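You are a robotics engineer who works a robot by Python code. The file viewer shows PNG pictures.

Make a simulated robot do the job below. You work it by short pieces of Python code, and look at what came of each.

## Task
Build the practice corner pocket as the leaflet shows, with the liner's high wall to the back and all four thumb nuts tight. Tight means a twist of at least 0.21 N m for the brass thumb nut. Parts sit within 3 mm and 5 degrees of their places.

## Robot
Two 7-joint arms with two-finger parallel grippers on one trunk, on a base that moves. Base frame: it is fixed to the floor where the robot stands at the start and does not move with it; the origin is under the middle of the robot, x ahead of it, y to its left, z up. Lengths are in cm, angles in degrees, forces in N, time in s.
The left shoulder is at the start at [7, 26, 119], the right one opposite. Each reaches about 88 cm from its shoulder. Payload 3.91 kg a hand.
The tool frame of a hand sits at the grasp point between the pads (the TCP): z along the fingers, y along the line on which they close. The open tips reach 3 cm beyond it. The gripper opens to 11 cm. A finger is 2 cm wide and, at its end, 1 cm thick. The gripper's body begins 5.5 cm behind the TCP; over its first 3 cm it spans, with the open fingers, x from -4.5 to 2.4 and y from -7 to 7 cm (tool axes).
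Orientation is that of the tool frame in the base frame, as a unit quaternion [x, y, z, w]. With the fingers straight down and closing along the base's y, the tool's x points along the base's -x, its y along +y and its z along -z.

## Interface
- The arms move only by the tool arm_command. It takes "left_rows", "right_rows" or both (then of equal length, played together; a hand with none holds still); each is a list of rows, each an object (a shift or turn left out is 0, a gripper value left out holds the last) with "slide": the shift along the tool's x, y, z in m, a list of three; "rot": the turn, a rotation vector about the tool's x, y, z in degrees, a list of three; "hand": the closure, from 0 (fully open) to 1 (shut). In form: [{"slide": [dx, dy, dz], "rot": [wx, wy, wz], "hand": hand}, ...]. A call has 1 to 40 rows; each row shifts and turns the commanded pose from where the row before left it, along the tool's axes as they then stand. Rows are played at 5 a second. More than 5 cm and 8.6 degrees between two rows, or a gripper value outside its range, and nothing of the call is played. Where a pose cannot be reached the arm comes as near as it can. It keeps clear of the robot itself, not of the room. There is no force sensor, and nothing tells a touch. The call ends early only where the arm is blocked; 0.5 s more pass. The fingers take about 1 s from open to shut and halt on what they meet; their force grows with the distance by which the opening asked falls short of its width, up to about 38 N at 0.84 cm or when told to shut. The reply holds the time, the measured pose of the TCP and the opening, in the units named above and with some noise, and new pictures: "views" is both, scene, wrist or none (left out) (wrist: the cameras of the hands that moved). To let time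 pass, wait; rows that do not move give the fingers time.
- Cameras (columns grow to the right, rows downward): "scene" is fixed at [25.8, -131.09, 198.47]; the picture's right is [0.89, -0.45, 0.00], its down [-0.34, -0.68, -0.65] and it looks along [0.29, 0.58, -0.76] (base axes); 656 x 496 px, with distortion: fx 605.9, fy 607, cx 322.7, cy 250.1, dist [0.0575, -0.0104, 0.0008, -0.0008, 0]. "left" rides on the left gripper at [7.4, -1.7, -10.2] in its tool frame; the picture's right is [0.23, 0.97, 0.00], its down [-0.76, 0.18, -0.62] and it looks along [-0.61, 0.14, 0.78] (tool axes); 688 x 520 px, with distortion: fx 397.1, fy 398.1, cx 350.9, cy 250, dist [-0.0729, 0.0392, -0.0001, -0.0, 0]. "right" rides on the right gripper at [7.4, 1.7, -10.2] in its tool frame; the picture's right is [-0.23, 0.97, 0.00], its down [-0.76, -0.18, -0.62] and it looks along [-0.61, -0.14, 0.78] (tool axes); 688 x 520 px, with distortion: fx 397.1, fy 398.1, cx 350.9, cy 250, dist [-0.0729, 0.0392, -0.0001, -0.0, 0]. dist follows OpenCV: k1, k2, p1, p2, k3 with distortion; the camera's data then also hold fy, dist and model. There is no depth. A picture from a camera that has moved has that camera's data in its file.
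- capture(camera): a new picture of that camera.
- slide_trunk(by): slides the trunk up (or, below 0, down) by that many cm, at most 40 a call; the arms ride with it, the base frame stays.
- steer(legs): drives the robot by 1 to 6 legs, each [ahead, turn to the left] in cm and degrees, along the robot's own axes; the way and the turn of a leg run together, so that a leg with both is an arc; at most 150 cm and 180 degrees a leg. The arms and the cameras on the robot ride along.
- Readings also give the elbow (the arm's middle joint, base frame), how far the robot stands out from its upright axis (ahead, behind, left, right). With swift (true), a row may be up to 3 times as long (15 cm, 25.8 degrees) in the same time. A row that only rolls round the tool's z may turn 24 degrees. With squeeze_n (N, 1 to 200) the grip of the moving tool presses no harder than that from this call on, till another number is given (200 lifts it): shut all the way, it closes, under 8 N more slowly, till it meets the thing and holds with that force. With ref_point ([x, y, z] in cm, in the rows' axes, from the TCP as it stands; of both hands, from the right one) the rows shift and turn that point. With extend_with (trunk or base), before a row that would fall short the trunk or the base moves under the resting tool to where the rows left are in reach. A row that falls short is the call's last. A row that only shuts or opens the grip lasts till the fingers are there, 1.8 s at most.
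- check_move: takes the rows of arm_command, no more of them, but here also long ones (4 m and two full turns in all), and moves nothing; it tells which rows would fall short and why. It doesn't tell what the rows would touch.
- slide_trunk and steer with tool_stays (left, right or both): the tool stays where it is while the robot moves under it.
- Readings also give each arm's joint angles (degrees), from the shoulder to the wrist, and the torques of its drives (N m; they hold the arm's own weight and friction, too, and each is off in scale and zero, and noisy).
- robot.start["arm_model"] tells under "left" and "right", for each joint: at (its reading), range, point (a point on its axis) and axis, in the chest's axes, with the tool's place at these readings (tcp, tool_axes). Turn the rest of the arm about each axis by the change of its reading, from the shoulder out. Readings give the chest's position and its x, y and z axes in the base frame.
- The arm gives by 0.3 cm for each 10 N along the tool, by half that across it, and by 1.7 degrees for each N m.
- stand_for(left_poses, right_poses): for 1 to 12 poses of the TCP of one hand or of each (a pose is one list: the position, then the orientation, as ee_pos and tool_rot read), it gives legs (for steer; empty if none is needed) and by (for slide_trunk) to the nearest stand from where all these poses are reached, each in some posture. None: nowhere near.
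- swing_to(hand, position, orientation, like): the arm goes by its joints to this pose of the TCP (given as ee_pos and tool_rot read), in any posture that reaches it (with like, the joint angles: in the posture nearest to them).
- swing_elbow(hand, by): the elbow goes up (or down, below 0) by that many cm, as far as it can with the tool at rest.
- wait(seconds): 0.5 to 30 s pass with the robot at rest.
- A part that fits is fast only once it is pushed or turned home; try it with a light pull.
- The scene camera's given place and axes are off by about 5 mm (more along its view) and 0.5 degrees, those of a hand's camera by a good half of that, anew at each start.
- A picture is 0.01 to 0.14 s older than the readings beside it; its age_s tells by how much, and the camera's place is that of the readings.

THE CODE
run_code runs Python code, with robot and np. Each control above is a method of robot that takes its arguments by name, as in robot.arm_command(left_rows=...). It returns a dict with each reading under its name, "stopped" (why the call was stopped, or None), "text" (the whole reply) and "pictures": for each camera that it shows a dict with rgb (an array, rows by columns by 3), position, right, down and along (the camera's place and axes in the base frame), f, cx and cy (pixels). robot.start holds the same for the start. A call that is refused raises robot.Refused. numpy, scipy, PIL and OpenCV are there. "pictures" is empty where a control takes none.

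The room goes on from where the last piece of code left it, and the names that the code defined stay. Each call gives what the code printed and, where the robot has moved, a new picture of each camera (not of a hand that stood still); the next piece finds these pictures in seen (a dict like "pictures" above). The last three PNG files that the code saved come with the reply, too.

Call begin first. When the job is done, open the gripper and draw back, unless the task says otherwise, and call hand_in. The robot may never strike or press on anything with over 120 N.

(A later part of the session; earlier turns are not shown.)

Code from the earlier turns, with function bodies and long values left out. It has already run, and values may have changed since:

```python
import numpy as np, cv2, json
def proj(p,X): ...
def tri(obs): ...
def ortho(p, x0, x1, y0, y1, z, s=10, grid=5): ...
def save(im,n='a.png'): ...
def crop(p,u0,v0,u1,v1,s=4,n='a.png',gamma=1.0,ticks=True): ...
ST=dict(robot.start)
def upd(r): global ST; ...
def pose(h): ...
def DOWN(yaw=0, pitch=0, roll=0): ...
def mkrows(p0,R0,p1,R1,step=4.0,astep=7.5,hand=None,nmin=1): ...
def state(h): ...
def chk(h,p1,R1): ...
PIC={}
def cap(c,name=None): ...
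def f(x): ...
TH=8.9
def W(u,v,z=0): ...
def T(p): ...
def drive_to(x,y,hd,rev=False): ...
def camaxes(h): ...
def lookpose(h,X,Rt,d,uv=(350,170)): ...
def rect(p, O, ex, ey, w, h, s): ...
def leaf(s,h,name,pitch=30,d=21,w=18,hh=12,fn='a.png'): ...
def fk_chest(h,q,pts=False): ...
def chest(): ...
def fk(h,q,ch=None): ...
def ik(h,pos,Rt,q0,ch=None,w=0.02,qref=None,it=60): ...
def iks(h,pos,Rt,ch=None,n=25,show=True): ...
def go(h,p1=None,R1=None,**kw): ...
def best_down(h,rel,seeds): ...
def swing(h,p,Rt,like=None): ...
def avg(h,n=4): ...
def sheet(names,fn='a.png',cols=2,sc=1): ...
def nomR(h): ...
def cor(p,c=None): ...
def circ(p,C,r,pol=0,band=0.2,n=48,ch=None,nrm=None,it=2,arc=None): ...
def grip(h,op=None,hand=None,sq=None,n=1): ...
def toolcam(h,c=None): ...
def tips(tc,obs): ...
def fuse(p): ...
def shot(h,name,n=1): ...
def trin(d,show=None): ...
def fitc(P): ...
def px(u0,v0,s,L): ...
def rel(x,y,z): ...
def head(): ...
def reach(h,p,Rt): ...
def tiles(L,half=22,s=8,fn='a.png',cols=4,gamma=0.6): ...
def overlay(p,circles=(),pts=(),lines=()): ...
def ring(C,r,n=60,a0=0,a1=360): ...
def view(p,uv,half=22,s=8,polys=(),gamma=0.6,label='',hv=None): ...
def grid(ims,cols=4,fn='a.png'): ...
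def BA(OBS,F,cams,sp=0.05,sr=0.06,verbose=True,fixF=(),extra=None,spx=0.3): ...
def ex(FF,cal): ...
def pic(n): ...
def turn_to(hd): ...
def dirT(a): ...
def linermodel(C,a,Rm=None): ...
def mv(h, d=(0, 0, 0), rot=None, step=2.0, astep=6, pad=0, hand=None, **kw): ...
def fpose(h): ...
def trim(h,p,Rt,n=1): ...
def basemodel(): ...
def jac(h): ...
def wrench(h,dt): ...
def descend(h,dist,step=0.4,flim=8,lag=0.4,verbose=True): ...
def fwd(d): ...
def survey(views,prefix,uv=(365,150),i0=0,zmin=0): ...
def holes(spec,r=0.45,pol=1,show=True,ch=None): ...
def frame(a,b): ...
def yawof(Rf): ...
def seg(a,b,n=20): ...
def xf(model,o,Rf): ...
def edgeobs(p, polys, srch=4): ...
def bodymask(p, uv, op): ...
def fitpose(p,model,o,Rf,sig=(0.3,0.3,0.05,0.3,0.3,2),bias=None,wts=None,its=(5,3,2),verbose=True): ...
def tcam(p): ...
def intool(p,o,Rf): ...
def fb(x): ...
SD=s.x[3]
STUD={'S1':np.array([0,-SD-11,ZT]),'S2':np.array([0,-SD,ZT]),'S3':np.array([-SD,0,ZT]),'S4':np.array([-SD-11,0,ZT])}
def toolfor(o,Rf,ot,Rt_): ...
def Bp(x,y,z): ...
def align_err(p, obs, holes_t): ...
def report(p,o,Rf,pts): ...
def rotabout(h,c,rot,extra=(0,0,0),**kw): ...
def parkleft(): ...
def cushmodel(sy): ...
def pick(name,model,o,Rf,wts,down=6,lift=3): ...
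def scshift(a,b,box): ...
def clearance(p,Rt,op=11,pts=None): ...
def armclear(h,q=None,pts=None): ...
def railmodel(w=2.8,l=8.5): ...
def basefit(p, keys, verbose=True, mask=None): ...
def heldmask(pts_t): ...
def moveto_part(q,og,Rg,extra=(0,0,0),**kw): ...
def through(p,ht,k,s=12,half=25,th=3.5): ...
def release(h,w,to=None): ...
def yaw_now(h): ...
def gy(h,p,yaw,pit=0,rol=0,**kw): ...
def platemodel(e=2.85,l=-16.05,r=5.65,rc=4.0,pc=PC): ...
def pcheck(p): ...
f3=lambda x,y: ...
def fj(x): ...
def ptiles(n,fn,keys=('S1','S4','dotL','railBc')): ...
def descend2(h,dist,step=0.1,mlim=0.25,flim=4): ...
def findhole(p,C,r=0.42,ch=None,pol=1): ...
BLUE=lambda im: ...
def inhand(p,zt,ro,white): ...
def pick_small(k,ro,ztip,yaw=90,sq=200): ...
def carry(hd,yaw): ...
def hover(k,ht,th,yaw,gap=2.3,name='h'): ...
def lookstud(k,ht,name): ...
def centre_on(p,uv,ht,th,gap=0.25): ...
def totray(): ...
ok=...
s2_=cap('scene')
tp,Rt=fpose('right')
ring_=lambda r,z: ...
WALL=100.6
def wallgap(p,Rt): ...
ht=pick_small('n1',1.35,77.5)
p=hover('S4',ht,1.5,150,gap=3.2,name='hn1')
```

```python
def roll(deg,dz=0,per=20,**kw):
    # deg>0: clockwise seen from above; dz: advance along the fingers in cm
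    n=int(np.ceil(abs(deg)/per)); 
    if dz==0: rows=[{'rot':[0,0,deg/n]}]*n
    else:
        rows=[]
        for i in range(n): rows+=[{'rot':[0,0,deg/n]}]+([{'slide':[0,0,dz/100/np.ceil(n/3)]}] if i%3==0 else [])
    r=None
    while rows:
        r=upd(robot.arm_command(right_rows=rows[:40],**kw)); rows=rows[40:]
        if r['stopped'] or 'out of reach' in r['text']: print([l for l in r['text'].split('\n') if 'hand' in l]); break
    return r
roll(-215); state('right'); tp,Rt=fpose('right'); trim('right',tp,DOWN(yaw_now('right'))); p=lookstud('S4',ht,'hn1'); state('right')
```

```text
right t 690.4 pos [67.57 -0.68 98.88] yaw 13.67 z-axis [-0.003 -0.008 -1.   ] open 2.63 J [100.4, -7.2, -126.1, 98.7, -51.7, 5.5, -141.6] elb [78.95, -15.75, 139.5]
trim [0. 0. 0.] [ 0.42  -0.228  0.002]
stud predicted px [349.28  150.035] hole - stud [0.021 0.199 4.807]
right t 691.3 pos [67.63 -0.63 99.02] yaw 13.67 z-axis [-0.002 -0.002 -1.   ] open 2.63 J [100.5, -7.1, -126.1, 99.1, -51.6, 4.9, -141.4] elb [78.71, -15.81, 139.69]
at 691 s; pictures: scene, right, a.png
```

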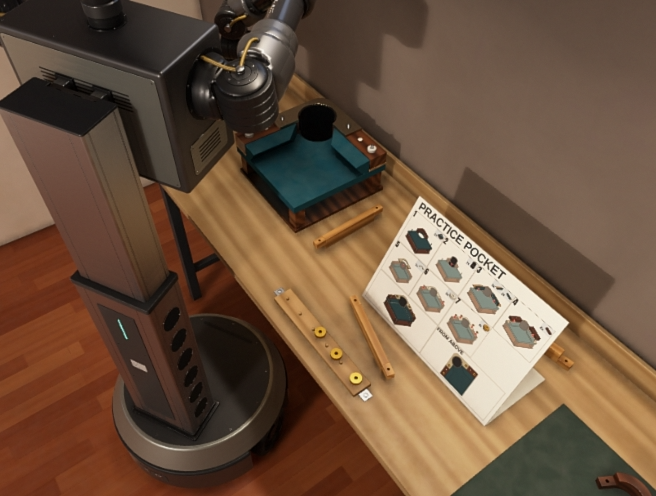

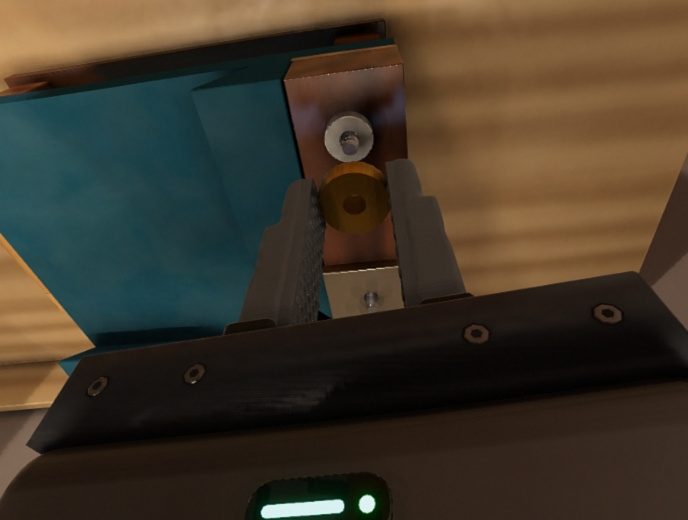

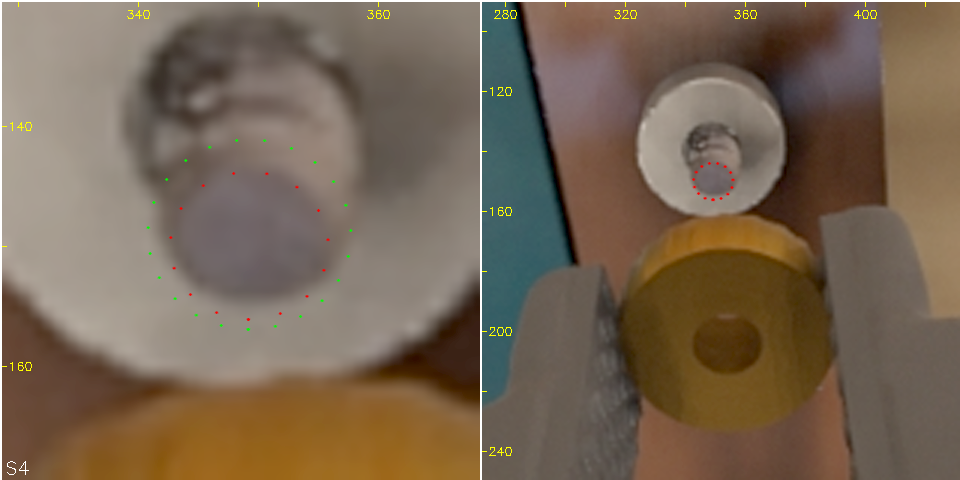

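```python
centre_on(p,(349.5,148.9),ht,1.5)
state('right')
p=shot('right','n1c')
S=Bp(*STUD['S4'])
grid([view(p,proj(p,S)[0],40,6,[ring(S,.31,16)]),view(p,(352,170),120,2,[])],2)
```

```text
move [-0.078 -0.179 -3.057]
bottom of part - stud [ 0.034 -0.074  0.29 ]
right t 693.0 pos [67.59 -0.88 95.93] yaw 13.67 z-axis [-0.002 -0.002 -1.   ] open 2.63 J [96.8, -7.8, -128.2, 96.8, -50.4, 2.5, -142.8] elb [78.9, -15.54, 137.07]
at 694 s; pictures: scene, right, a.png
```

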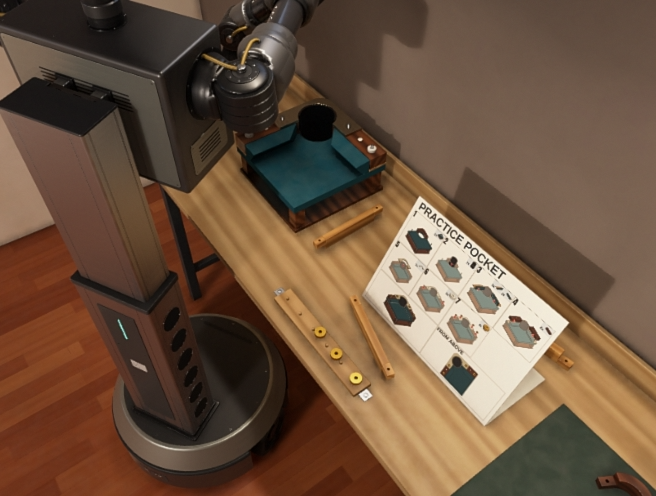

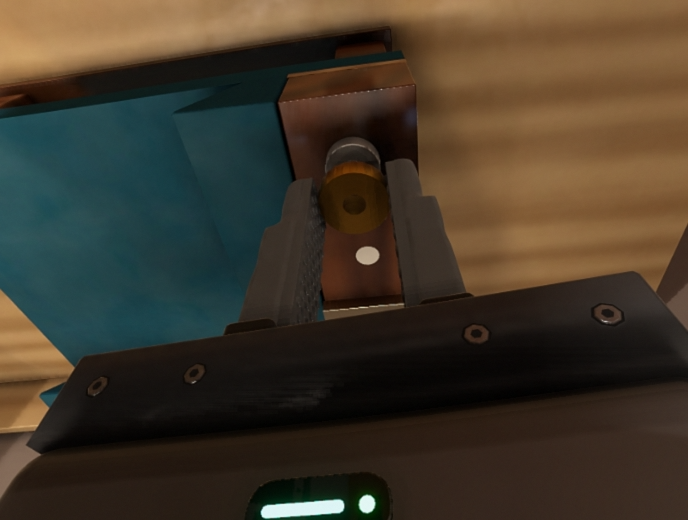

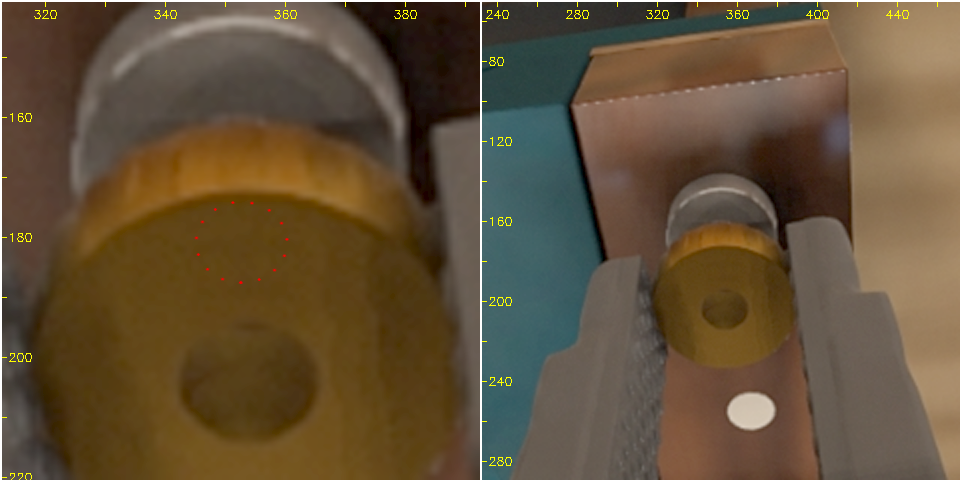

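```python
mv('right',W(-0.02,0.04,0),pad=1)
tq0=np.array(ST['right_joint torques'])
descend('right',0.6,step=0.12,flim=5,lag=0.2)
state('right'); print(np.array(ST['right_joint torques'])-tq0)
```

```text
z 95.74 lag 0.05 uv [ 66.628 -11.275] F [0. 0. 0.]
  z 95.61 lag 0.04 uv [ 66.636 -11.225] F [-0.5 -1.1  1.1]
  z 95.52 lag 0.07 uv [ 66.641 -11.179] F [-0.9 -0.1 -0.1]
  z 95.39 lag 0.06 uv [ 66.632 -11.264] F [-0.4  0.4  0.8]
  z 95.20 lag -0.00 uv [ 66.628 -11.179] F [0.  0.6 0.2]
right t 697.0 pos [67.45 -0.74 95.17] yaw 13.55 z-axis [-0.002 -0.002 -1.   ] open 2.63 J [96.0, -8.1, -128.6, 95.9, -50.2, 2.2, -143.1] elb [78.91, -15.38, 136.37]
[ 0.61  0.02  0.69  0.2   0.1  -0.16  0.08]
at 697 s; pictures: scene, right
```

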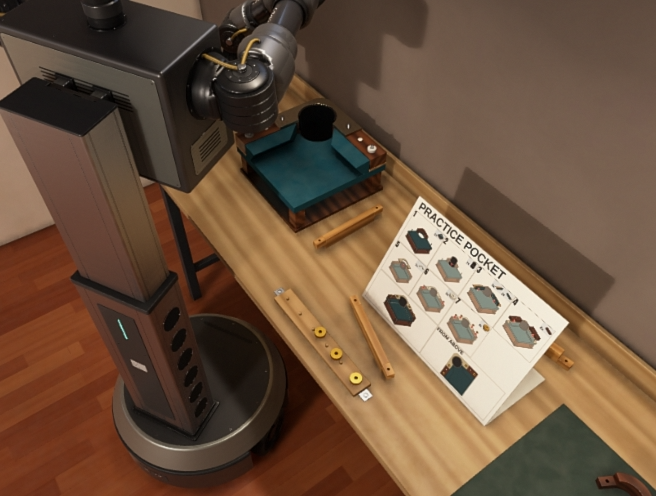

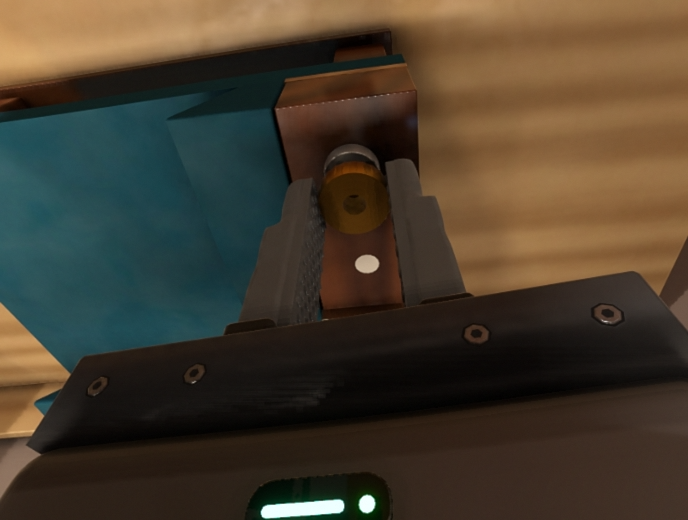

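```python
descend('right',0.5,step=0.1,flim=4,lag=0.17)
state('right'); print(np.array(ST['right_joint torques'])-tq0)
p=shot('right','n1d')
grid([view(p,(352,185),50,5,[ring(S,.31,16)])],1)
```

```text
z 95.18 lag 0.08 uv [ 66.599 -11.219] F [0. 0. 0.]
  z 94.97 lag -0.04 uv [ 66.676 -11.183] F [ 0.8 -1.7  0.6]
  z 94.96 lag 0.06 uv [ 66.685 -11.174] F [ 0.4 -1.7 -0.6]
  z 94.94 lag 0.13 uv [ 66.748 -11.311] F [-0.4 -2.8  3.4]
  z 94.94 lag 0.23 uv [ 66.749 -11.31 ] F [ 0.8 -0.1  0.5]
  contact
right t 699.0 pos [67.69 -0.85 94.94] yaw 13.67 z-axis [-0.002 -0.002 -1.   ] open 2.63 J [95.6, -8.2, -128.9, 95.6, -50.1, 2.1, -143.4] elb [78.92, -15.42, 136.17]
[-0.02  0.1   0.55  0.47  0.22 -0.06  0.14]
at 700 s; pictures: scene, a.png
```

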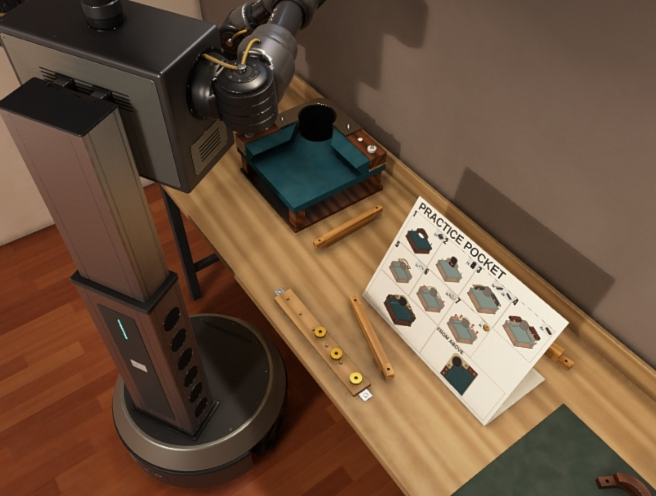

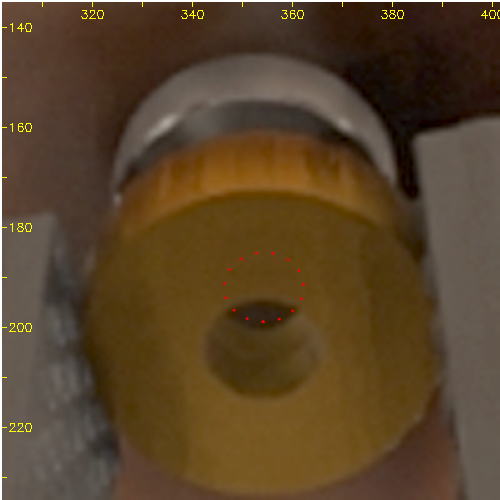

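```python
def rd(tag=''):
    p_,R_=fpose('right'); tq=np.array(ST['right_joint torques']); F=wrench('right',tq-tq0)
    print(tag,'t',ST['t'],'yaw %.1f'%(yaw_now('right')-TH),'J7 %.1f'%ST['right_joint angles'][6],'tq7 %.2f'%tq[6],'z %.2f'%p_[2],'uv',T(p_)[:2],'F',np.round(T(F[:3]),1),'open',ST['right_opening'])
    return tq[6]
rd()
for i in range(7):
    roll(20); t7=rd()
    if abs(t7)>0.35: break
```

```text
t 699.5 yaw 4.8 J7 -143.3 tq7 0.06 z 94.94 uv [ 66.749 -11.31 ] F [0.8 1.  0.3] open 2.63
 t 700.2 yaw -14.7 J7 -125.3 tq7 0.15 z 94.94 uv [ 66.689 -11.321] F [0.7 1.  1.4] open 2.62
 t 700.9 yaw -35.1 J7 -106.8 tq7 0.13 z 94.91 uv [ 66.729 -11.279] F [2.2 0.7 0.6] open 2.62
 t 701.6 yaw -55.1 J7 -88.0 tq7 0.06 z 94.91 uv [ 66.721 -11.303] F [3.7 1.9 0.6] open 2.62
 t 702.3 yaw -75.0 J7 -69.4 tq7 0.12 z 94.87 uv [ 66.733 -11.334] F [ 4.7  3.4 -0. ] open 2.62
 t 702.8 yaw -94.8 J7 -50.7 tq7 0.07 z 94.86 uv [ 66.781 -11.305] F [ 5.3  3.4 -1.6] open 2.62
 t 703.5 yaw -115.0 J7 -31.8 tq7 0.08 z 94.90 uv [ 66.756 -11.274] F [ 5.6  3.2 -1.8] open 2.62
 t 704.1 yaw -134.6 J7 -13.0 tq7 0.09 z 94.82 uv [ 66.7   -11.331] F [ 6.4  3.1 -1.9] open 2.62
at 704 s; pictures: scene, right
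```

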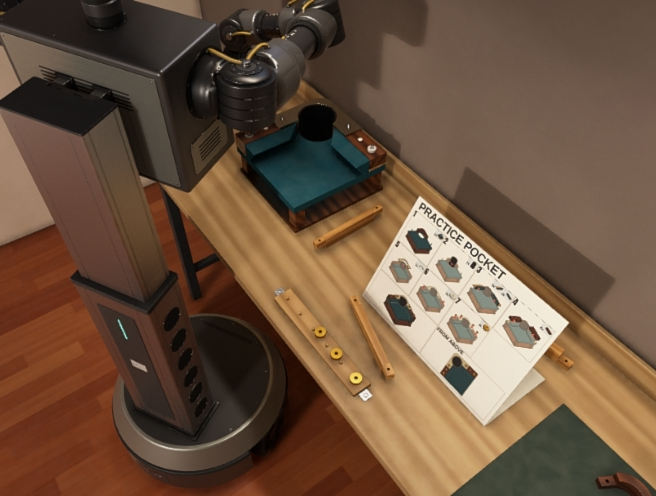

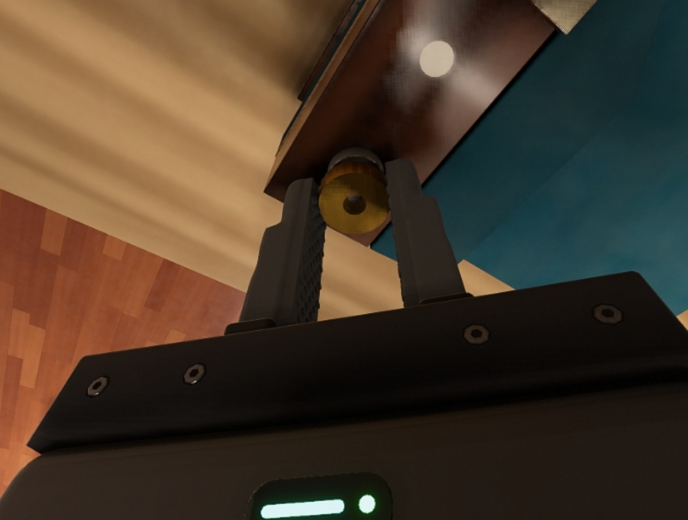

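```python
for i in range(4):
    if ST['right_joint angles'][6]>125: break
    roll(40,0.015); t7=rd()
    if abs(t7)>0.35: break
p=shot('right','n1e')
grid([view(p,(352,185),50,5,[ring(S,.31,16)])],1)
```

```text
t 705.1 yaw -175.0 J7 27.8 tq7 0.14 z 94.84 uv [ 66.713 -11.348] F [ 6.6  3.1 -1.5] open 2.62
 t 706.1 yaw -215.5 J7 67.5 tq7 0.15 z 94.84 uv [ 66.724 -11.393] F [ 7.6  3.5 -0.5] open 2.62
 t 707.2 yaw -255.4 J7 108.2 tq7 0.10 z 94.82 uv [ 66.682 -11.363] F [ 5.   1.6 -0.6] open 2.61
 t 708.3 yaw 64.8 J7 146.9 tq7 0.11 z 94.77 uv [ 66.698 -11.262] F [ 5.7  1.3 -0.4] open 2.61
at 709 s; pictures: scene, right, a.png
```

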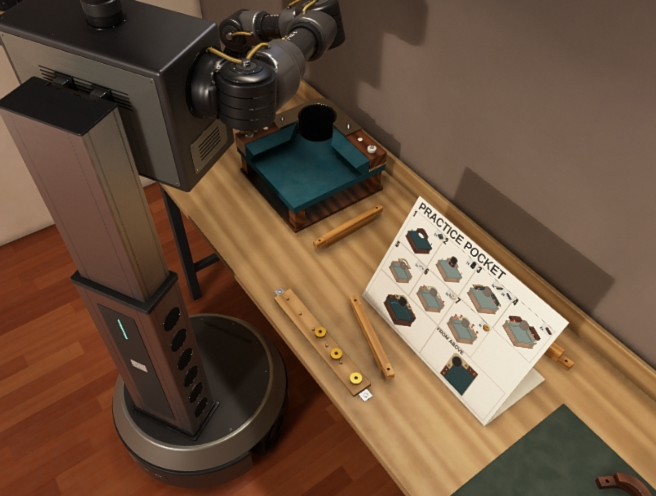

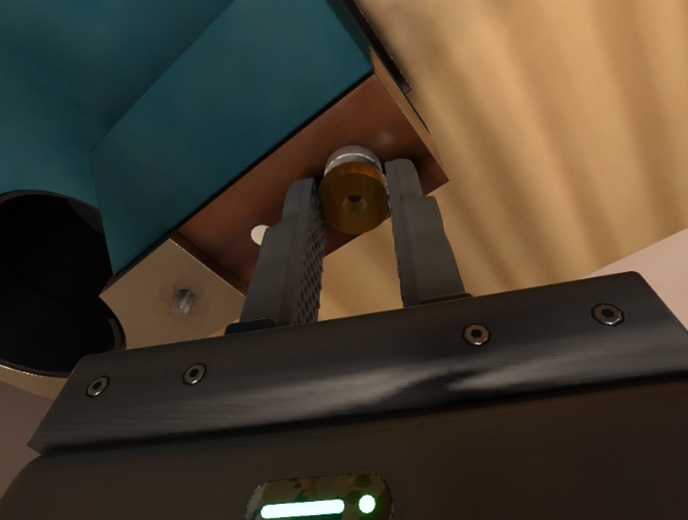

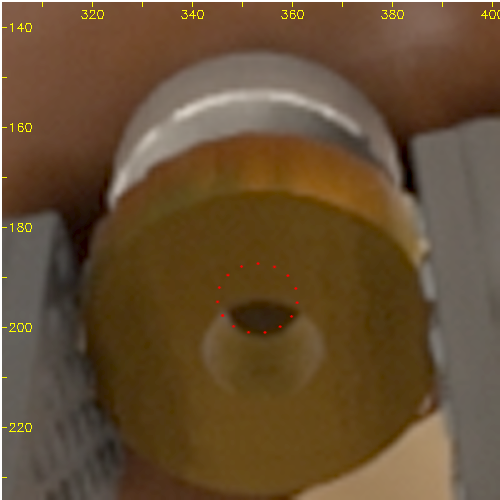

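```python
AX={'S4':np.array([66.715,-11.32])}
def rewind(k,deg,z,sq=14,op=3.9):
    w=ST['right_opening']
    upd(robot.arm_command(right_rows=[{'hand':1-o/11} for o in (w-0.2,w+0.3,op,op,op)]))
    roll(-deg,per=23)
    y=yaw_now('right'); p0,R0=fpose('right'); p1=fpose('right')[0]; p0=(p0+p1)/2
    d=W(AX[k][0],AX[k][1],z)-p0; dr=DOWN(y)*R0.inv()
    print('  recentre',T(d),np.degrees(dr.as_rotvec())); mv('right',d,dr,pad=1)
    pa=shot('right','open',0)
    grip('right',hand=1,sq=sq); upd(robot.wait(seconds=0.5)); rd('regripped')
    return pa
pa=rewind('S4',300,94.72)
p=shot('right','n1f')
grid([view(pa,(352,185),60,4,[ring(S,.31,16)]),view(p,(352,185),60,4,[ring(S,.31,16)])],2)
```

```text
recentre [ 0.133 -0.066 -0.036] [-0.48  -0.079  0.005]
regripped t 716.2 yaw 5.2 J7 -143.8 tq7 0.07 z 94.65 uv [ 66.808 -11.306] F [ 2.   2.2 -1.4] open 2.62
at 717 s; pictures: scene, right, a.png
```

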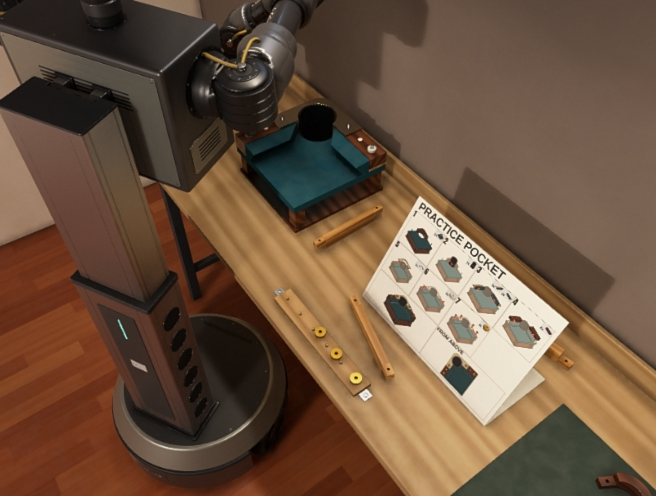

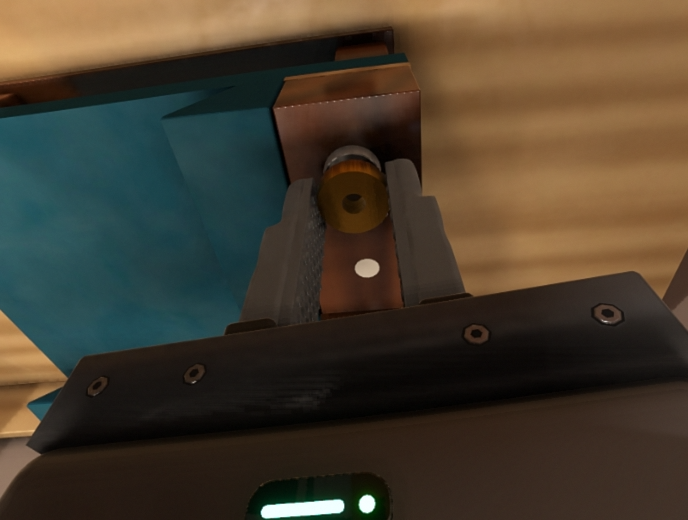

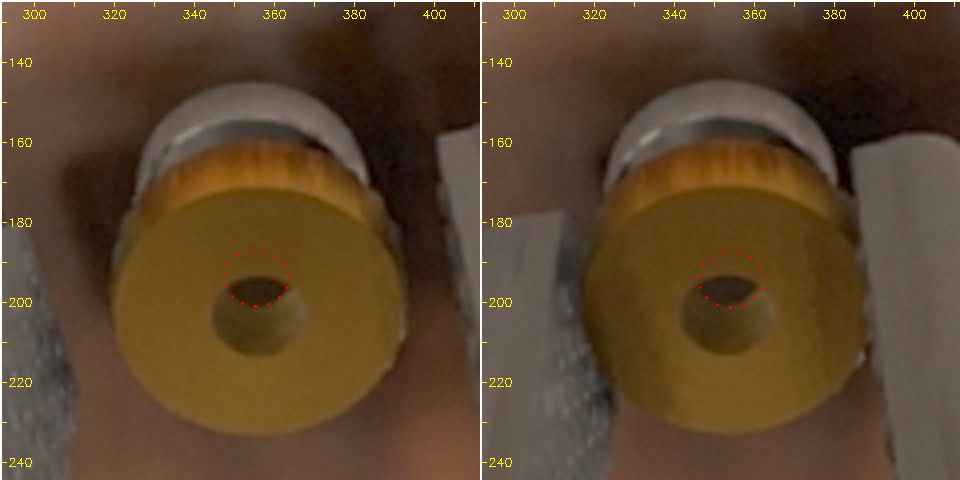

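```python
mv('right',W(-0.07,0,0),pad=1)
def stroke(total,step=40,pitch=0.16,lim=0.28,jmax=160):
    done=0
    while done<total-1e-6:
        s=min(step,total-done,jmax-ST['right_joint angles'][6])
        if s<5: break
        roll(s,pitch*s/360); done+=s; t7=rd('%3d'%done)
        if abs(t7)>lim: print('torque rises'); return done,True
    return done,False
stroke(300,step=30)
p=shot('right','n1g')
grid([view(p,(352,185),60,4,[ring(S,.31,16)])],1)
```

```text
30 t 718.5 yaw -25.0 J7 -116.1 tq7 0.10 z 94.69 uv [ 66.811 -11.369] F [ 3.2  4.4 -2.7] open 2.61
 60 t 719.6 yaw -55.0 J7 -88.6 tq7 0.12 z 94.64 uv [ 66.839 -11.426] F [ 3.5  0.2 -2.4] open 2.61
 90 t 720.8 yaw -85.3 J7 -60.3 tq7 0.02 z 94.62 uv [ 66.771 -11.387] F [ 1.8  1.6 -5.5] open 2.59
120 t 722.4 yaw -114.9 J7 -32.3 tq7 0.02 z 94.60 uv [ 66.686 -11.404] F [ 2.6 -0.3 -4.4] open 2.61
150 t 723.6 yaw -145.2 J7 -2.8 tq7 0.12 z 94.65 uv [ 66.675 -11.33 ] F [ 1.9  3.3 -7. ] open 2.53
180 t 724.7 yaw -174.9 J7 26.9 tq7 0.05 z 94.67 uv [ 66.649 -11.254] F [ 3.2  5.3 -5.2] open 2.54
210 t 725.6 yaw -204.9 J7 56.8 tq7 0.11 z 94.62 uv [ 66.719 -11.268] F [ 3.5  6.7 -5.5] open 2.54
240 t 726.6 yaw -234.9 J7 87.2 tq7 0.09 z 94.63 uv [ 66.628 -11.23 ] F [ 3.2  5.5 -5.6] open 2.54
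270 t 727.7 yaw -265.3 J7 116.5 tq7 0.10 z 94.59 uv [ 66.69  -11.263] F [ 3.7  5.7 -6.2] open 2.54
300 t 728.7 yaw 64.8 J7 146.7 tq7 0.10 z 94.59 uv [ 66.682 -11.188] F [ 4.5  7.  -7.4] open 2.54
at 729 s; pictures: scene, right, a.png
```

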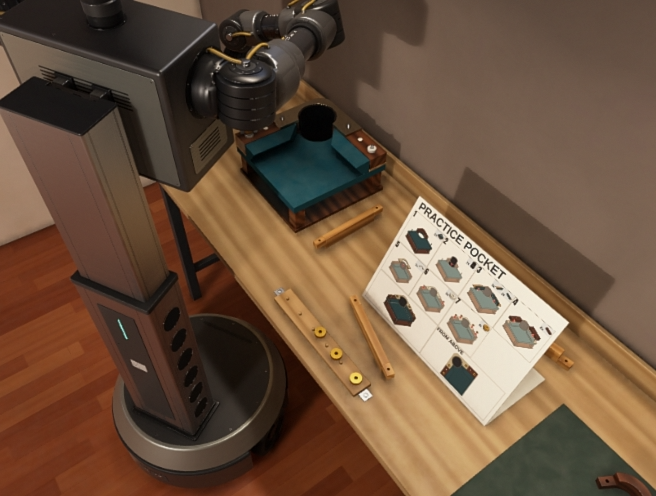

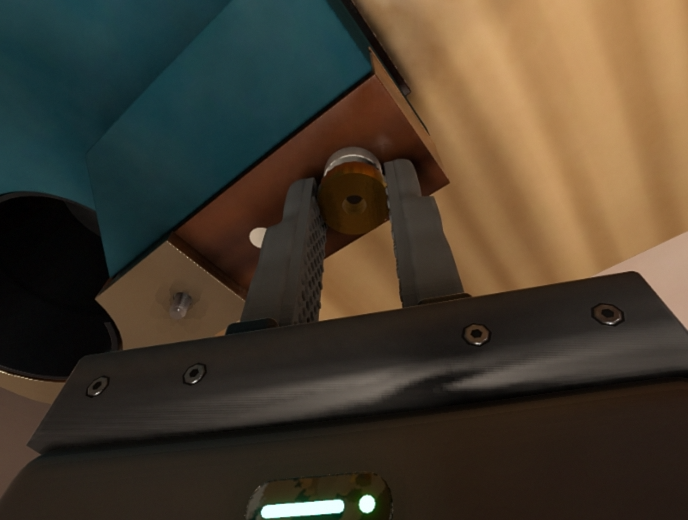

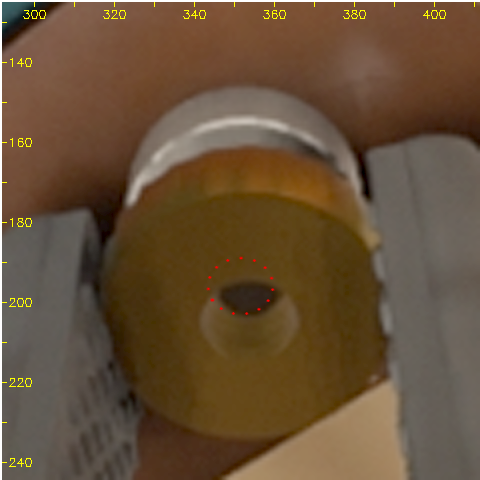

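```python
pa=rewind('S4',300,94.6)
stroke(300,step=25)
p=shot('right','n1h')
grid([view(pa,(352,185),60,4,[ring(S,.31,16)]),view(p,(352,185),60,4,[ring(S,.31,16)])],2)
```

```text
recentre [0.108 0.005 0.041] [ 0.223 -0.008 -0.013]
regripped t 736.4 yaw 5.0 J7 -144.6 tq7 0.06 z 94.57 uv [ 66.889 -11.322] F [ 2.6  2.4 -2.1] open 2.69
 25 t 737.4 yaw -20.1 J7 -121.4 tq7 0.14 z 94.61 uv [ 66.851 -11.426] F [ 2.7  2.9 -2. ] open 2.69
 50 t 738.4 yaw -45.0 J7 -98.3 tq7 0.08 z 94.60 uv [ 66.884 -11.455] F [ 2.1 -0.2 -2.5] open 2.69
 75 t 739.5 yaw -70.1 J7 -75.2 tq7 0.09 z 94.56 uv [ 66.696 -11.478] F [ 1.2 -2.5 -3. ] open 2.69
100 t 740.5 yaw -95.1 J7 -51.6 tq7 0.10 z 94.56 uv [ 66.729 -11.431] F [ 0.6  1.3 -5.5] open 2.69
125 t 741.4 yaw -119.8 J7 -28.6 tq7 0.12 z 94.46 uv [ 66.67  -11.412] F [ 0.2 -2.4 -5. ] open 2.68
150 t 742.6 yaw -145.2 J7 -2.9 tq7 0.12 z 94.58 uv [ 66.599 -11.426] F [ 0.   1.5 -4.4] open 2.68
175 t 743.9 yaw -170.1 J7 21.7 tq7 0.02 z 94.54 uv [ 66.533 -11.326] F [ 0.2  1.5 -4.9] open 2.68
200 t 745.0 yaw -195.0 J7 46.8 tq7 0.08 z 94.62 uv [ 66.617 -11.293] F [ 0.5  4.6 -6.3] open 2.68
225 t 746.1 yaw -220.2 J7 71.7 tq7 0.14 z 94.58 uv [ 66.637 -11.271] F [ 1.9  4.1 -5.5] open 2.68
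250 t 747.2 yaw -245.1 J7 96.4 tq7 0.10 z 94.56 uv [ 66.715 -11.239] F [ 1.3  3.9 -6.6] open 2.68
275 t 748.1 yaw -270.0 J7 121.0 tq7 0.02 z 94.53 uv [ 66.736 -11.148] F [ 1.1  2.3 -5.3] open 2.68
300 t 749.2 yaw 65.0 J7 146.2 tq7 0.14 z 94.47 uv [ 66.772 -11.277] F [ 4.1  5.9 -5.5] open 2.68
at 750 s; pictures: scene, a.png
```

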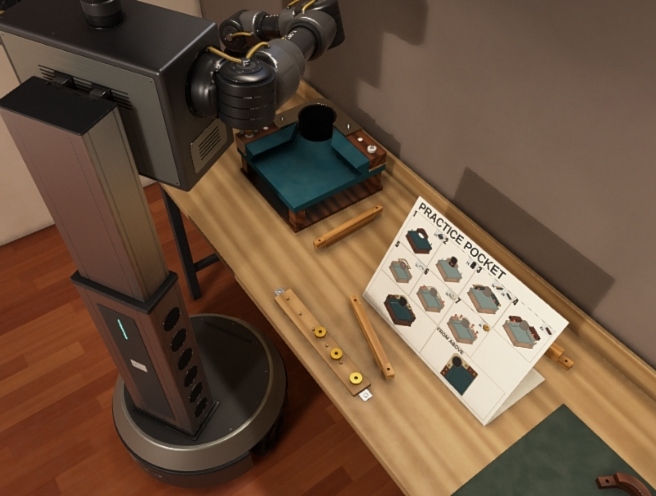

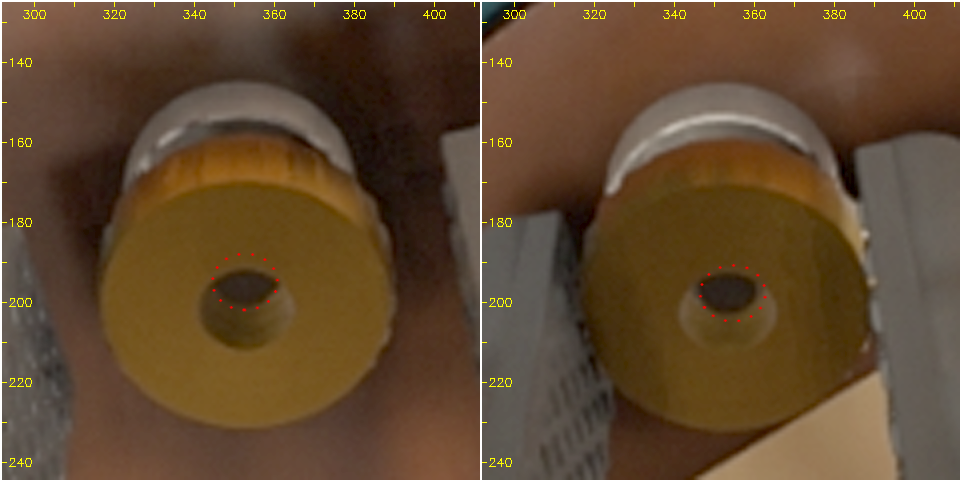

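```python
def rewind(k,deg,z,sq=14,op=3.9,gain=0.5):
    w=ST['right_opening']
    upd(robot.arm_command(right_rows=[{'hand':1-o/11} for o in (w-0.2,w+0.3,op,op,op)]))
    roll(-deg,per=23); mv('right',[0,0,0],pad=1)
    y=yaw_now('right'); ps=[fpose('right') for i in range(2)]; p0=(ps[0][0]+ps[1][0])/2; R0=ps[1][1]
    d=W(AX[k][0],AX[k][1],z)-p0; d[:2]*=gain; dr=(DOWN(y)*R0.inv()).as_rotvec()*gain
    print('  recentre',T(d),np.degrees(dr)); mv('right',d,type(R0).from_rotvec(dr),pad=1)
    pa=shot('right','open',0)
    grip('right',hand=1,sq=sq); upd(robot.wait(seconds=0.5)); rd('regripped')
    return pa
pa=rewind('S4',300,94.45)
stroke(300,step=20)
p=shot('right','n1i')
grid([view(pa,(352,185),60,4,[ring(S,.31,16)]),view(p,(352,185),60,4,[ring(S,.31,16)])],2)
```

```text
recentre [-0.067  0.037  0.089] [ 0.049  0.048 -0.024]
regripped t 757.5 yaw 5.0 J7 -144.3 tq7 0.11 z 94.59 uv [ 66.789 -11.294] F [ 2.6  3.9 -2.2] open 2.72
 20 t 758.5 yaw -14.9 J7 -126.0 tq7 0.03 z 94.59 uv [ 66.784 -11.343] F [ 1.1 -0.2 -1.4] open 2.72
 40 t 759.3 yaw -35.2 J7 -107.1 tq7 0.16 z 94.59 uv [ 66.772 -11.365] F [ 3.4 -1.7 -1.7] open 2.72
 60 t 759.9 yaw -54.7 J7 -89.0 tq7 0.09 z 94.63 uv [ 66.81  -11.348] F [ 2.1  0.2 -3.7] open 2.72
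 80 t 760.7 yaw -75.1 J7 -70.0 tq7 0.08 z 94.62 uv [ 66.744 -11.384] F [ 3.1  1.7 -3.7] open 2.72
100 t 761.4 yaw -95.2 J7 -51.2 tq7 0.10 z 94.61 uv [ 66.66  -11.413] F [ 1.  -1.5 -4.2] open 2.72
120 t 762.1 yaw -115.2 J7 -31.8 tq7 0.02 z 94.58 uv [ 66.691 -11.423] F [ 1.3 -0.2 -0.9] open 2.72
140 t 763.3 yaw -135.2 J7 -11.7 tq7 0.13 z 94.59 uv [ 66.574 -11.317] F [ 0.6  0.4 -5.1] open 2.71
160 t 764.5 yaw -155.0 J7 6.8 tq7 0.10 z 94.59 uv [ 66.649 -11.347] F [ 2.3  3.2 -6. ] open 2.71
180 t 765.7 yaw -175.0 J7 26.6 tq7 0.02 z 94.57 uv [ 66.682 -11.26 ] F [ 1.8  1.9 -4.2] open 2.67
200 t 767.1 yaw -195.1 J7 47.7 tq7 0.12 z 94.54 uv [ 66.657 -11.263] F [ 3.   1.3 -1.6] open 2.65
220 t 768.5 yaw -215.1 J7 67.5 tq7 0.15 z 94.53 uv [ 66.827 -11.35 ] F [ 6.1  0.3 -4.8] open 2.55
240 t 769.3 yaw -234.8 J7 87.6 tq7 0.13 z 94.49 uv [ 66.736 -11.361] F [ 6.2  0.2 -5.6] open 2.55
260 t 769.9 yaw -255.2 J7 107.5 tq7 0.11 z 94.47 uv [ 66.775 -11.438] F [ 4.5 -0.2 -3.8] open 2.55
280 t 771.0 yaw -275.1 J7 127.0 tq7 -0.01 z 94.48 uv [ 66.711 -11.435] F [ 4.5 -1.5 -4.3] open 2.55
300 t 772.0 yaw 64.8 J7 146.9 tq7 0.01 z 94.42 uv [ 66.632 -11.432] F [ 4.3 -1.2 -3.6] open 2.55
at 773 s; pictures: scene, a.png
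```

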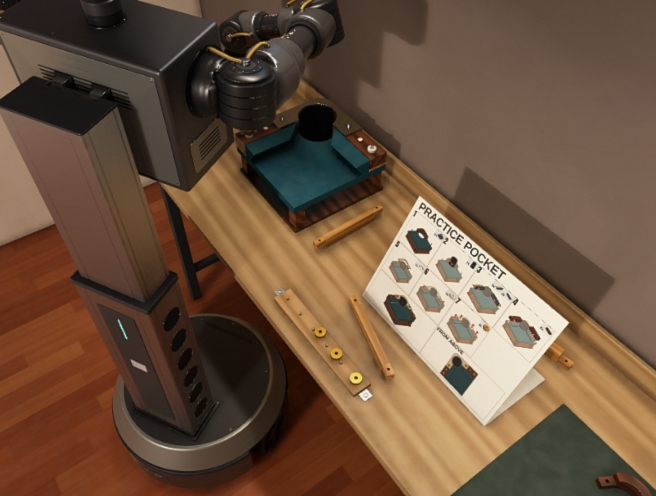

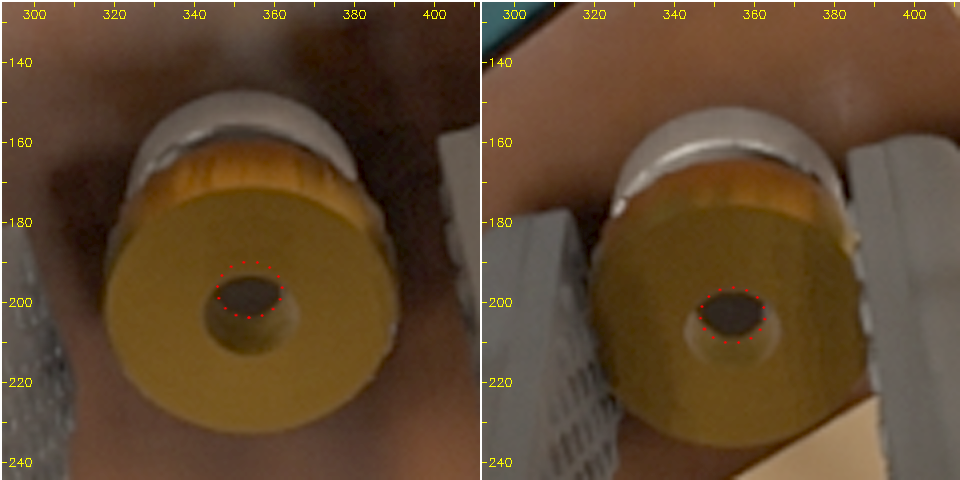

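```python
pa=rewind('S4',300,94.45,sq=25)
ims=[]
def fine(n,step=10,lim=0.4):
    global ims
    for i in range(n):
        r=upd(robot.arm_command(right_rows=[{'rot':[0,0,step]}]))
        a=ST['right_joint torques'][6]; q=shot('right','f',0); t7=rd('%d first %.2f'%(i,a))
        ims.append(view(q,(353,190),45,3,[],label=str(i)))
        if max(a,t7)>lim: return True
fine(9)
grid(ims,5)
```

```text
recentre [-0.067  0.023 -0.024] [-0.016 -0.008  0.024]
regripped t 780.1 yaw 5.1 J7 -144.0 tq7 0.10 z 94.41 uv [ 66.697 -11.273] F [ 0.1  0.5 -2.1] open 2.69
0 first 0.09 t 780.7 yaw -5.0 J7 -134.7 tq7 0.09 z 94.42 uv [ 66.741 -11.207] F [-2.3  2.  -1.8] open 2.69
1 first 0.12 t 781.3 yaw -14.9 J7 -125.6 tq7 0.12 z 94.37 uv [ 66.751 -11.224] F [-0.1  1.1 -2. ] open 2.69
2 first 0.08 t 781.9 yaw -24.9 J7 -116.5 tq7 0.08 z 94.43 uv [ 66.701 -11.219] F [-0.8 -0.1 -1.9] open 2.69
3 first 0.18 t 782.5 yaw -35.0 J7 -107.1 tq7 0.18 z 94.36 uv [ 66.722 -11.229] F [-1.2  1.7 -2.8] open 2.69
4 first 0.01 t 783.2 yaw -44.9 J7 -98.1 tq7 0.01 z 94.35 uv [ 66.74  -11.162] F [-0.5  2.3 -3.1] open 2.69
5 first 0.08 t 783.9 yaw -55.0 J7 -88.7 tq7 0.08 z 94.41 uv [ 66.736 -11.218] F [-0.3  3.  -6.1] open 2.69
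6 first 0.03 t 784.8 yaw -65.0 J7 -79.5 tq7 0.03 z 94.41 uv [ 66.675 -11.256] F [ 2.   0.8 -8. ] open 2.69
7 first 0.14 t 785.4 yaw -75.0 J7 -70.1 tq7 0.14 z 94.31 uv [ 66.694 -11.257] F [ 1.7  0.1 -7.1] open 2.69
8 first 0.07 t 786.0 yaw -85.0 J7 -60.6 tq7 0.07 z 94.38 uv [ 66.764 -11.184] F [ 2.  -0.  -6.6] open 2.69
at 786 s; pictures: scene, right, a.png
```

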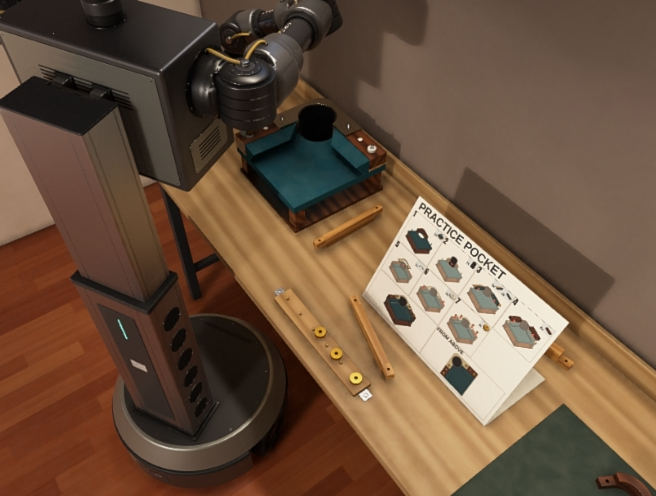

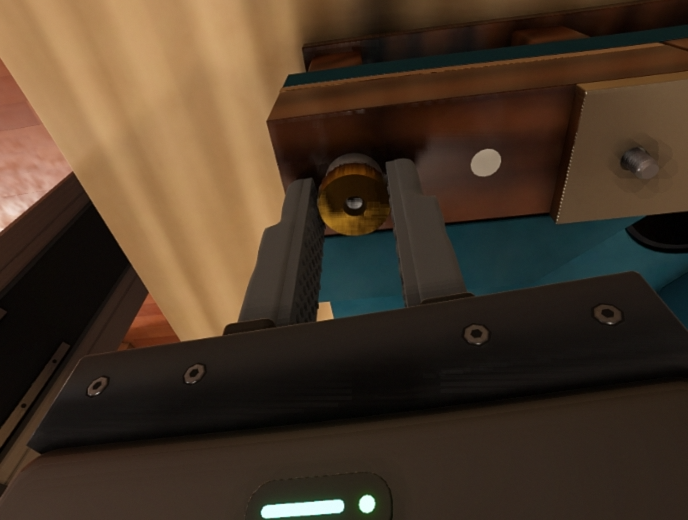

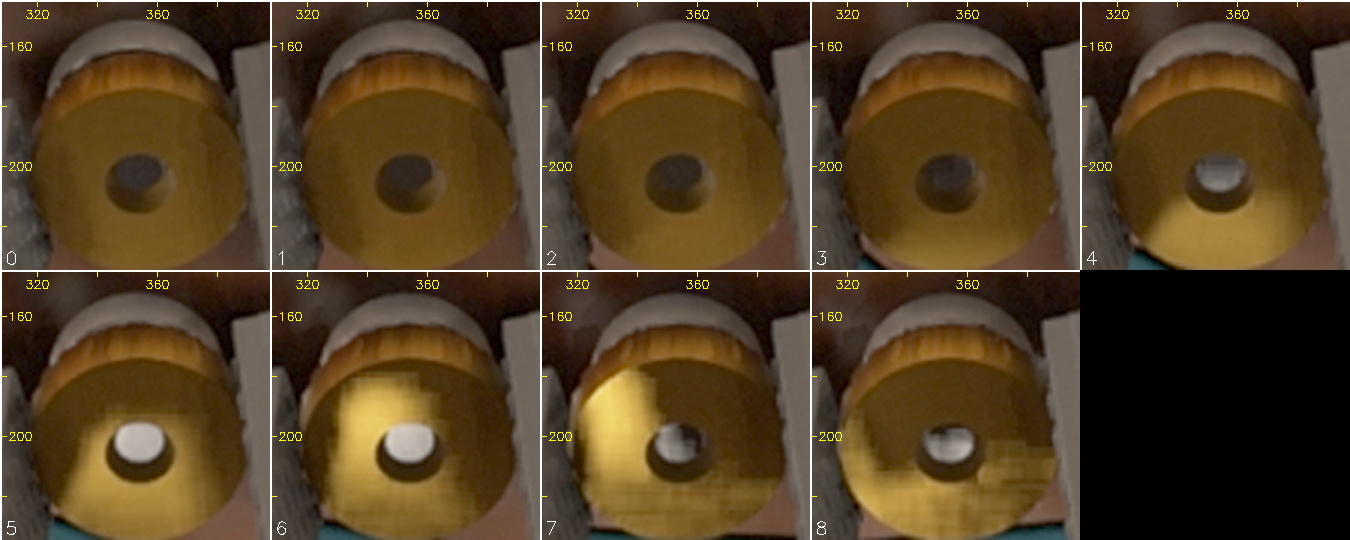

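```python
ims=[]
fine(21,lim=0.3)
grid(ims[-10:],5)
```

```text
0 first 0.12 t 786.7 yaw -94.8 J7 -51.5 tq7 0.12 z 94.31 uv [ 66.714 -11.218] F [ 4.1  3.3 -6.7] open 2.69
1 first 0.12 t 787.2 yaw -104.9 J7 -42.1 tq7 0.12 z 94.34 uv [ 66.745 -11.166] F [ 3.4  3.1 -7.5] open 2.69
2 first 0.14 t 787.8 yaw -115.0 J7 -32.6 tq7 0.14 z 94.38 uv [ 66.732 -11.228] F [ 3.5  2.2 -7.5] open 2.69
3 first 0.09 t 788.4 yaw -124.9 J7 -23.2 tq7 0.09 z 94.36 uv [ 66.797 -11.182] F [ 4.8  0.6 -6.7] open 2.69
4 first 0.07 t 789.1 yaw -134.6 J7 -13.5 tq7 0.07 z 94.34 uv [ 66.714 -11.303] F [ 4.9  3.8 -7.2] open 2.69
5 first 0.08 t 789.7 yaw -145.0 J7 -2.7 tq7 0.08 z 94.36 uv [ 66.659 -11.284] F [ 3.6  3.2 -8.3] open 2.69
6 first 0.15 t 790.3 yaw -154.7 J7 6.5 tq7 0.15 z 94.37 uv [ 66.712 -11.325] F [ 4.3  1.1 -6.8] open 2.69
7 first 0.17 t 790.9 yaw -164.8 J7 16.1 tq7 0.17 z 94.35 uv [ 66.722 -11.35 ] F [ 5.9 -1.3 -8.4] open 2.69
8 first 0.09 t 791.6 yaw -175.0 J7 26.8 tq7 0.09 z 94.35 uv [ 66.702 -11.398] F [  5.4  -0.8 -10. ] open 2.69
9 first 0.18 t 792.1 yaw -184.7 J7 36.3 tq7 0.18 z 94.31 uv [ 66.674 -11.345] F [ 7.4  0.1 -7.4] open 2.69
10 first 0.15 t 792.7 yaw -195.0 J7 47.6 tq7 0.15 z 94.37 uv [ 66.68  -11.267] F [ 5.2 -0.  -7.2] open 2.69
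11 first 0.19 t 793.3 yaw -204.9 J7 57.0 tq7 0.19 z 94.38 uv [ 66.687 -11.347] F [ 4.8  0.6 -7.6] open 2.69
12 first 0.19 t 794.2 yaw -214.8 J7 66.1 tq7 0.19 z 94.30 uv [ 66.699 -11.321] F [  3.8   1.2 -10.5] open 2.69
13 first 0.22 t 794.7 yaw -224.8 J7 76.5 tq7 0.22 z 94.39 uv [ 66.708 -11.244] F [ 5.3  0.9 -7.7] open 2.69
14 first 0.25 t 795.3 yaw -234.8 J7 85.8 tq7 0.25 z 94.34 uv [ 66.673 -11.275] F [ 4.3  0.9 -8.1] open 2.69
15 first 0.26 t 796.1 yaw -244.6 J7 96.5 tq7 0.26 z 94.32 uv [ 66.685 -11.305] F [  3.8   1.7 -10.9] open 2.69
16 first 0.35 t 797.0 yaw -254.7 J7 105.8 tq7 0.35 z 94.38 uv [ 66.696 -11.329] F [  3.9   2.4 -11.1] open 2.7
at 797 s; pictures: scene, right, a.png
```

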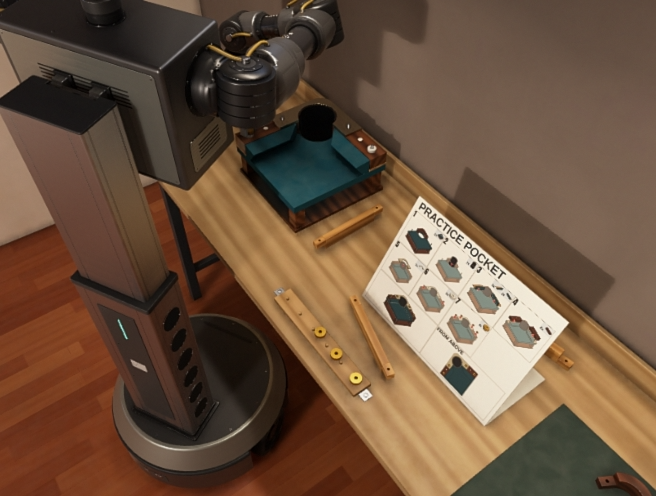

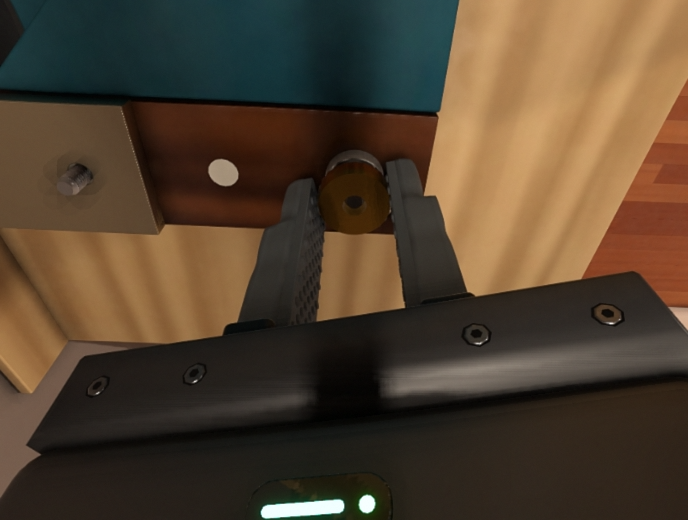

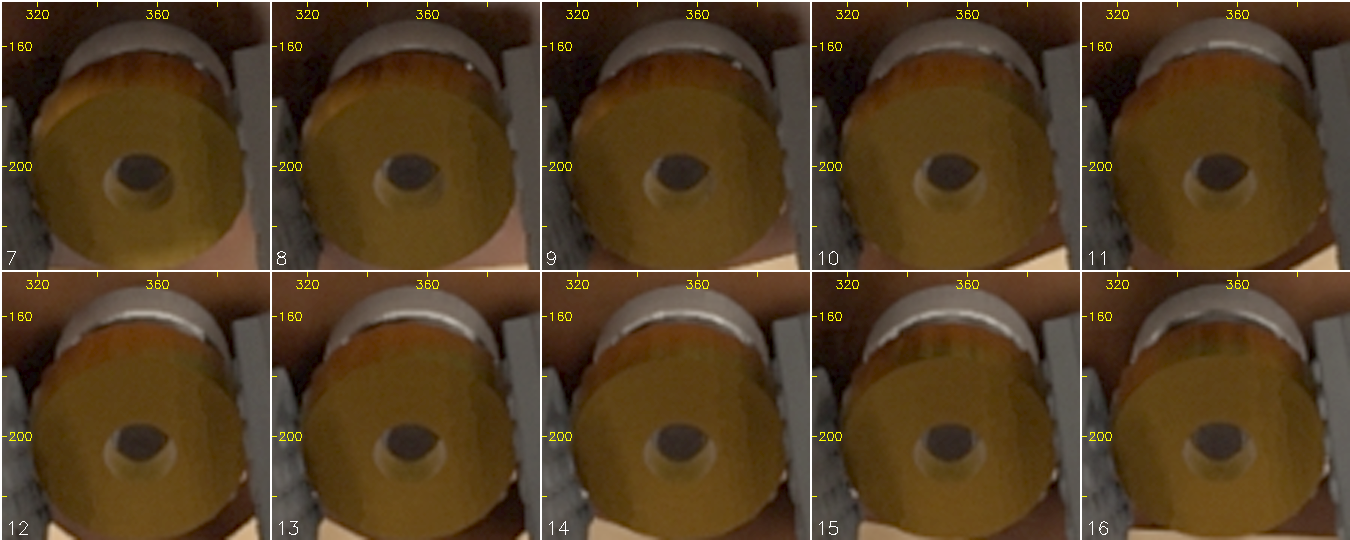

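```python
def tavg(n=5):
    v=[]
    for i in range(n):
        upd(robot.wait(seconds=0.5)); v.append(ST['right_joint torques'][6])
    print('  torque',v,'mean %.3f'%np.mean(v),'yaw %.1f J7 %.1f open %.2f'%(yaw_now('right')-TH,ST['right_joint angles'][6],ST['right_opening'])); return np.mean(v)
tavg(6)
ims=[]
for i in range(4):
    upd(robot.arm_command(right_rows=[{'rot':[0,0,5]}]*2)); print(ST['right_joint torques'][6]); m=tavg(4)
    ims.append(view(shot('right','f',0),(353,190),45,3,[],label=str(i)))
    if m>0.42: break
grid(ims,4)
```

```text
torque [0.16, 0.15, 0.14, 0.15, 0.12, 0.15] mean 0.145 yaw -254.8 J7 105.9 open 2.70
0.27
  torque [0.16, 0.14, 0.13, 0.12] mean 0.138 yaw -264.9 J7 116.2 open 2.69
0.14
  torque [0.13, 0.05, -0.03, 0.0] mean 0.037 yaw -275.1 J7 125.9 open 2.64
0.2
  torque [0.14, 0.14, -0.05, 0.0] mean 0.058 yaw 74.9 J7 135.6 open 2.53
0.39
  torque [0.27, 0.24, 0.14, 0.15] mean 0.200 yaw 65.2 J7 145.3 open 2.53
at 812 s; pictures: scene, right, a.png
```

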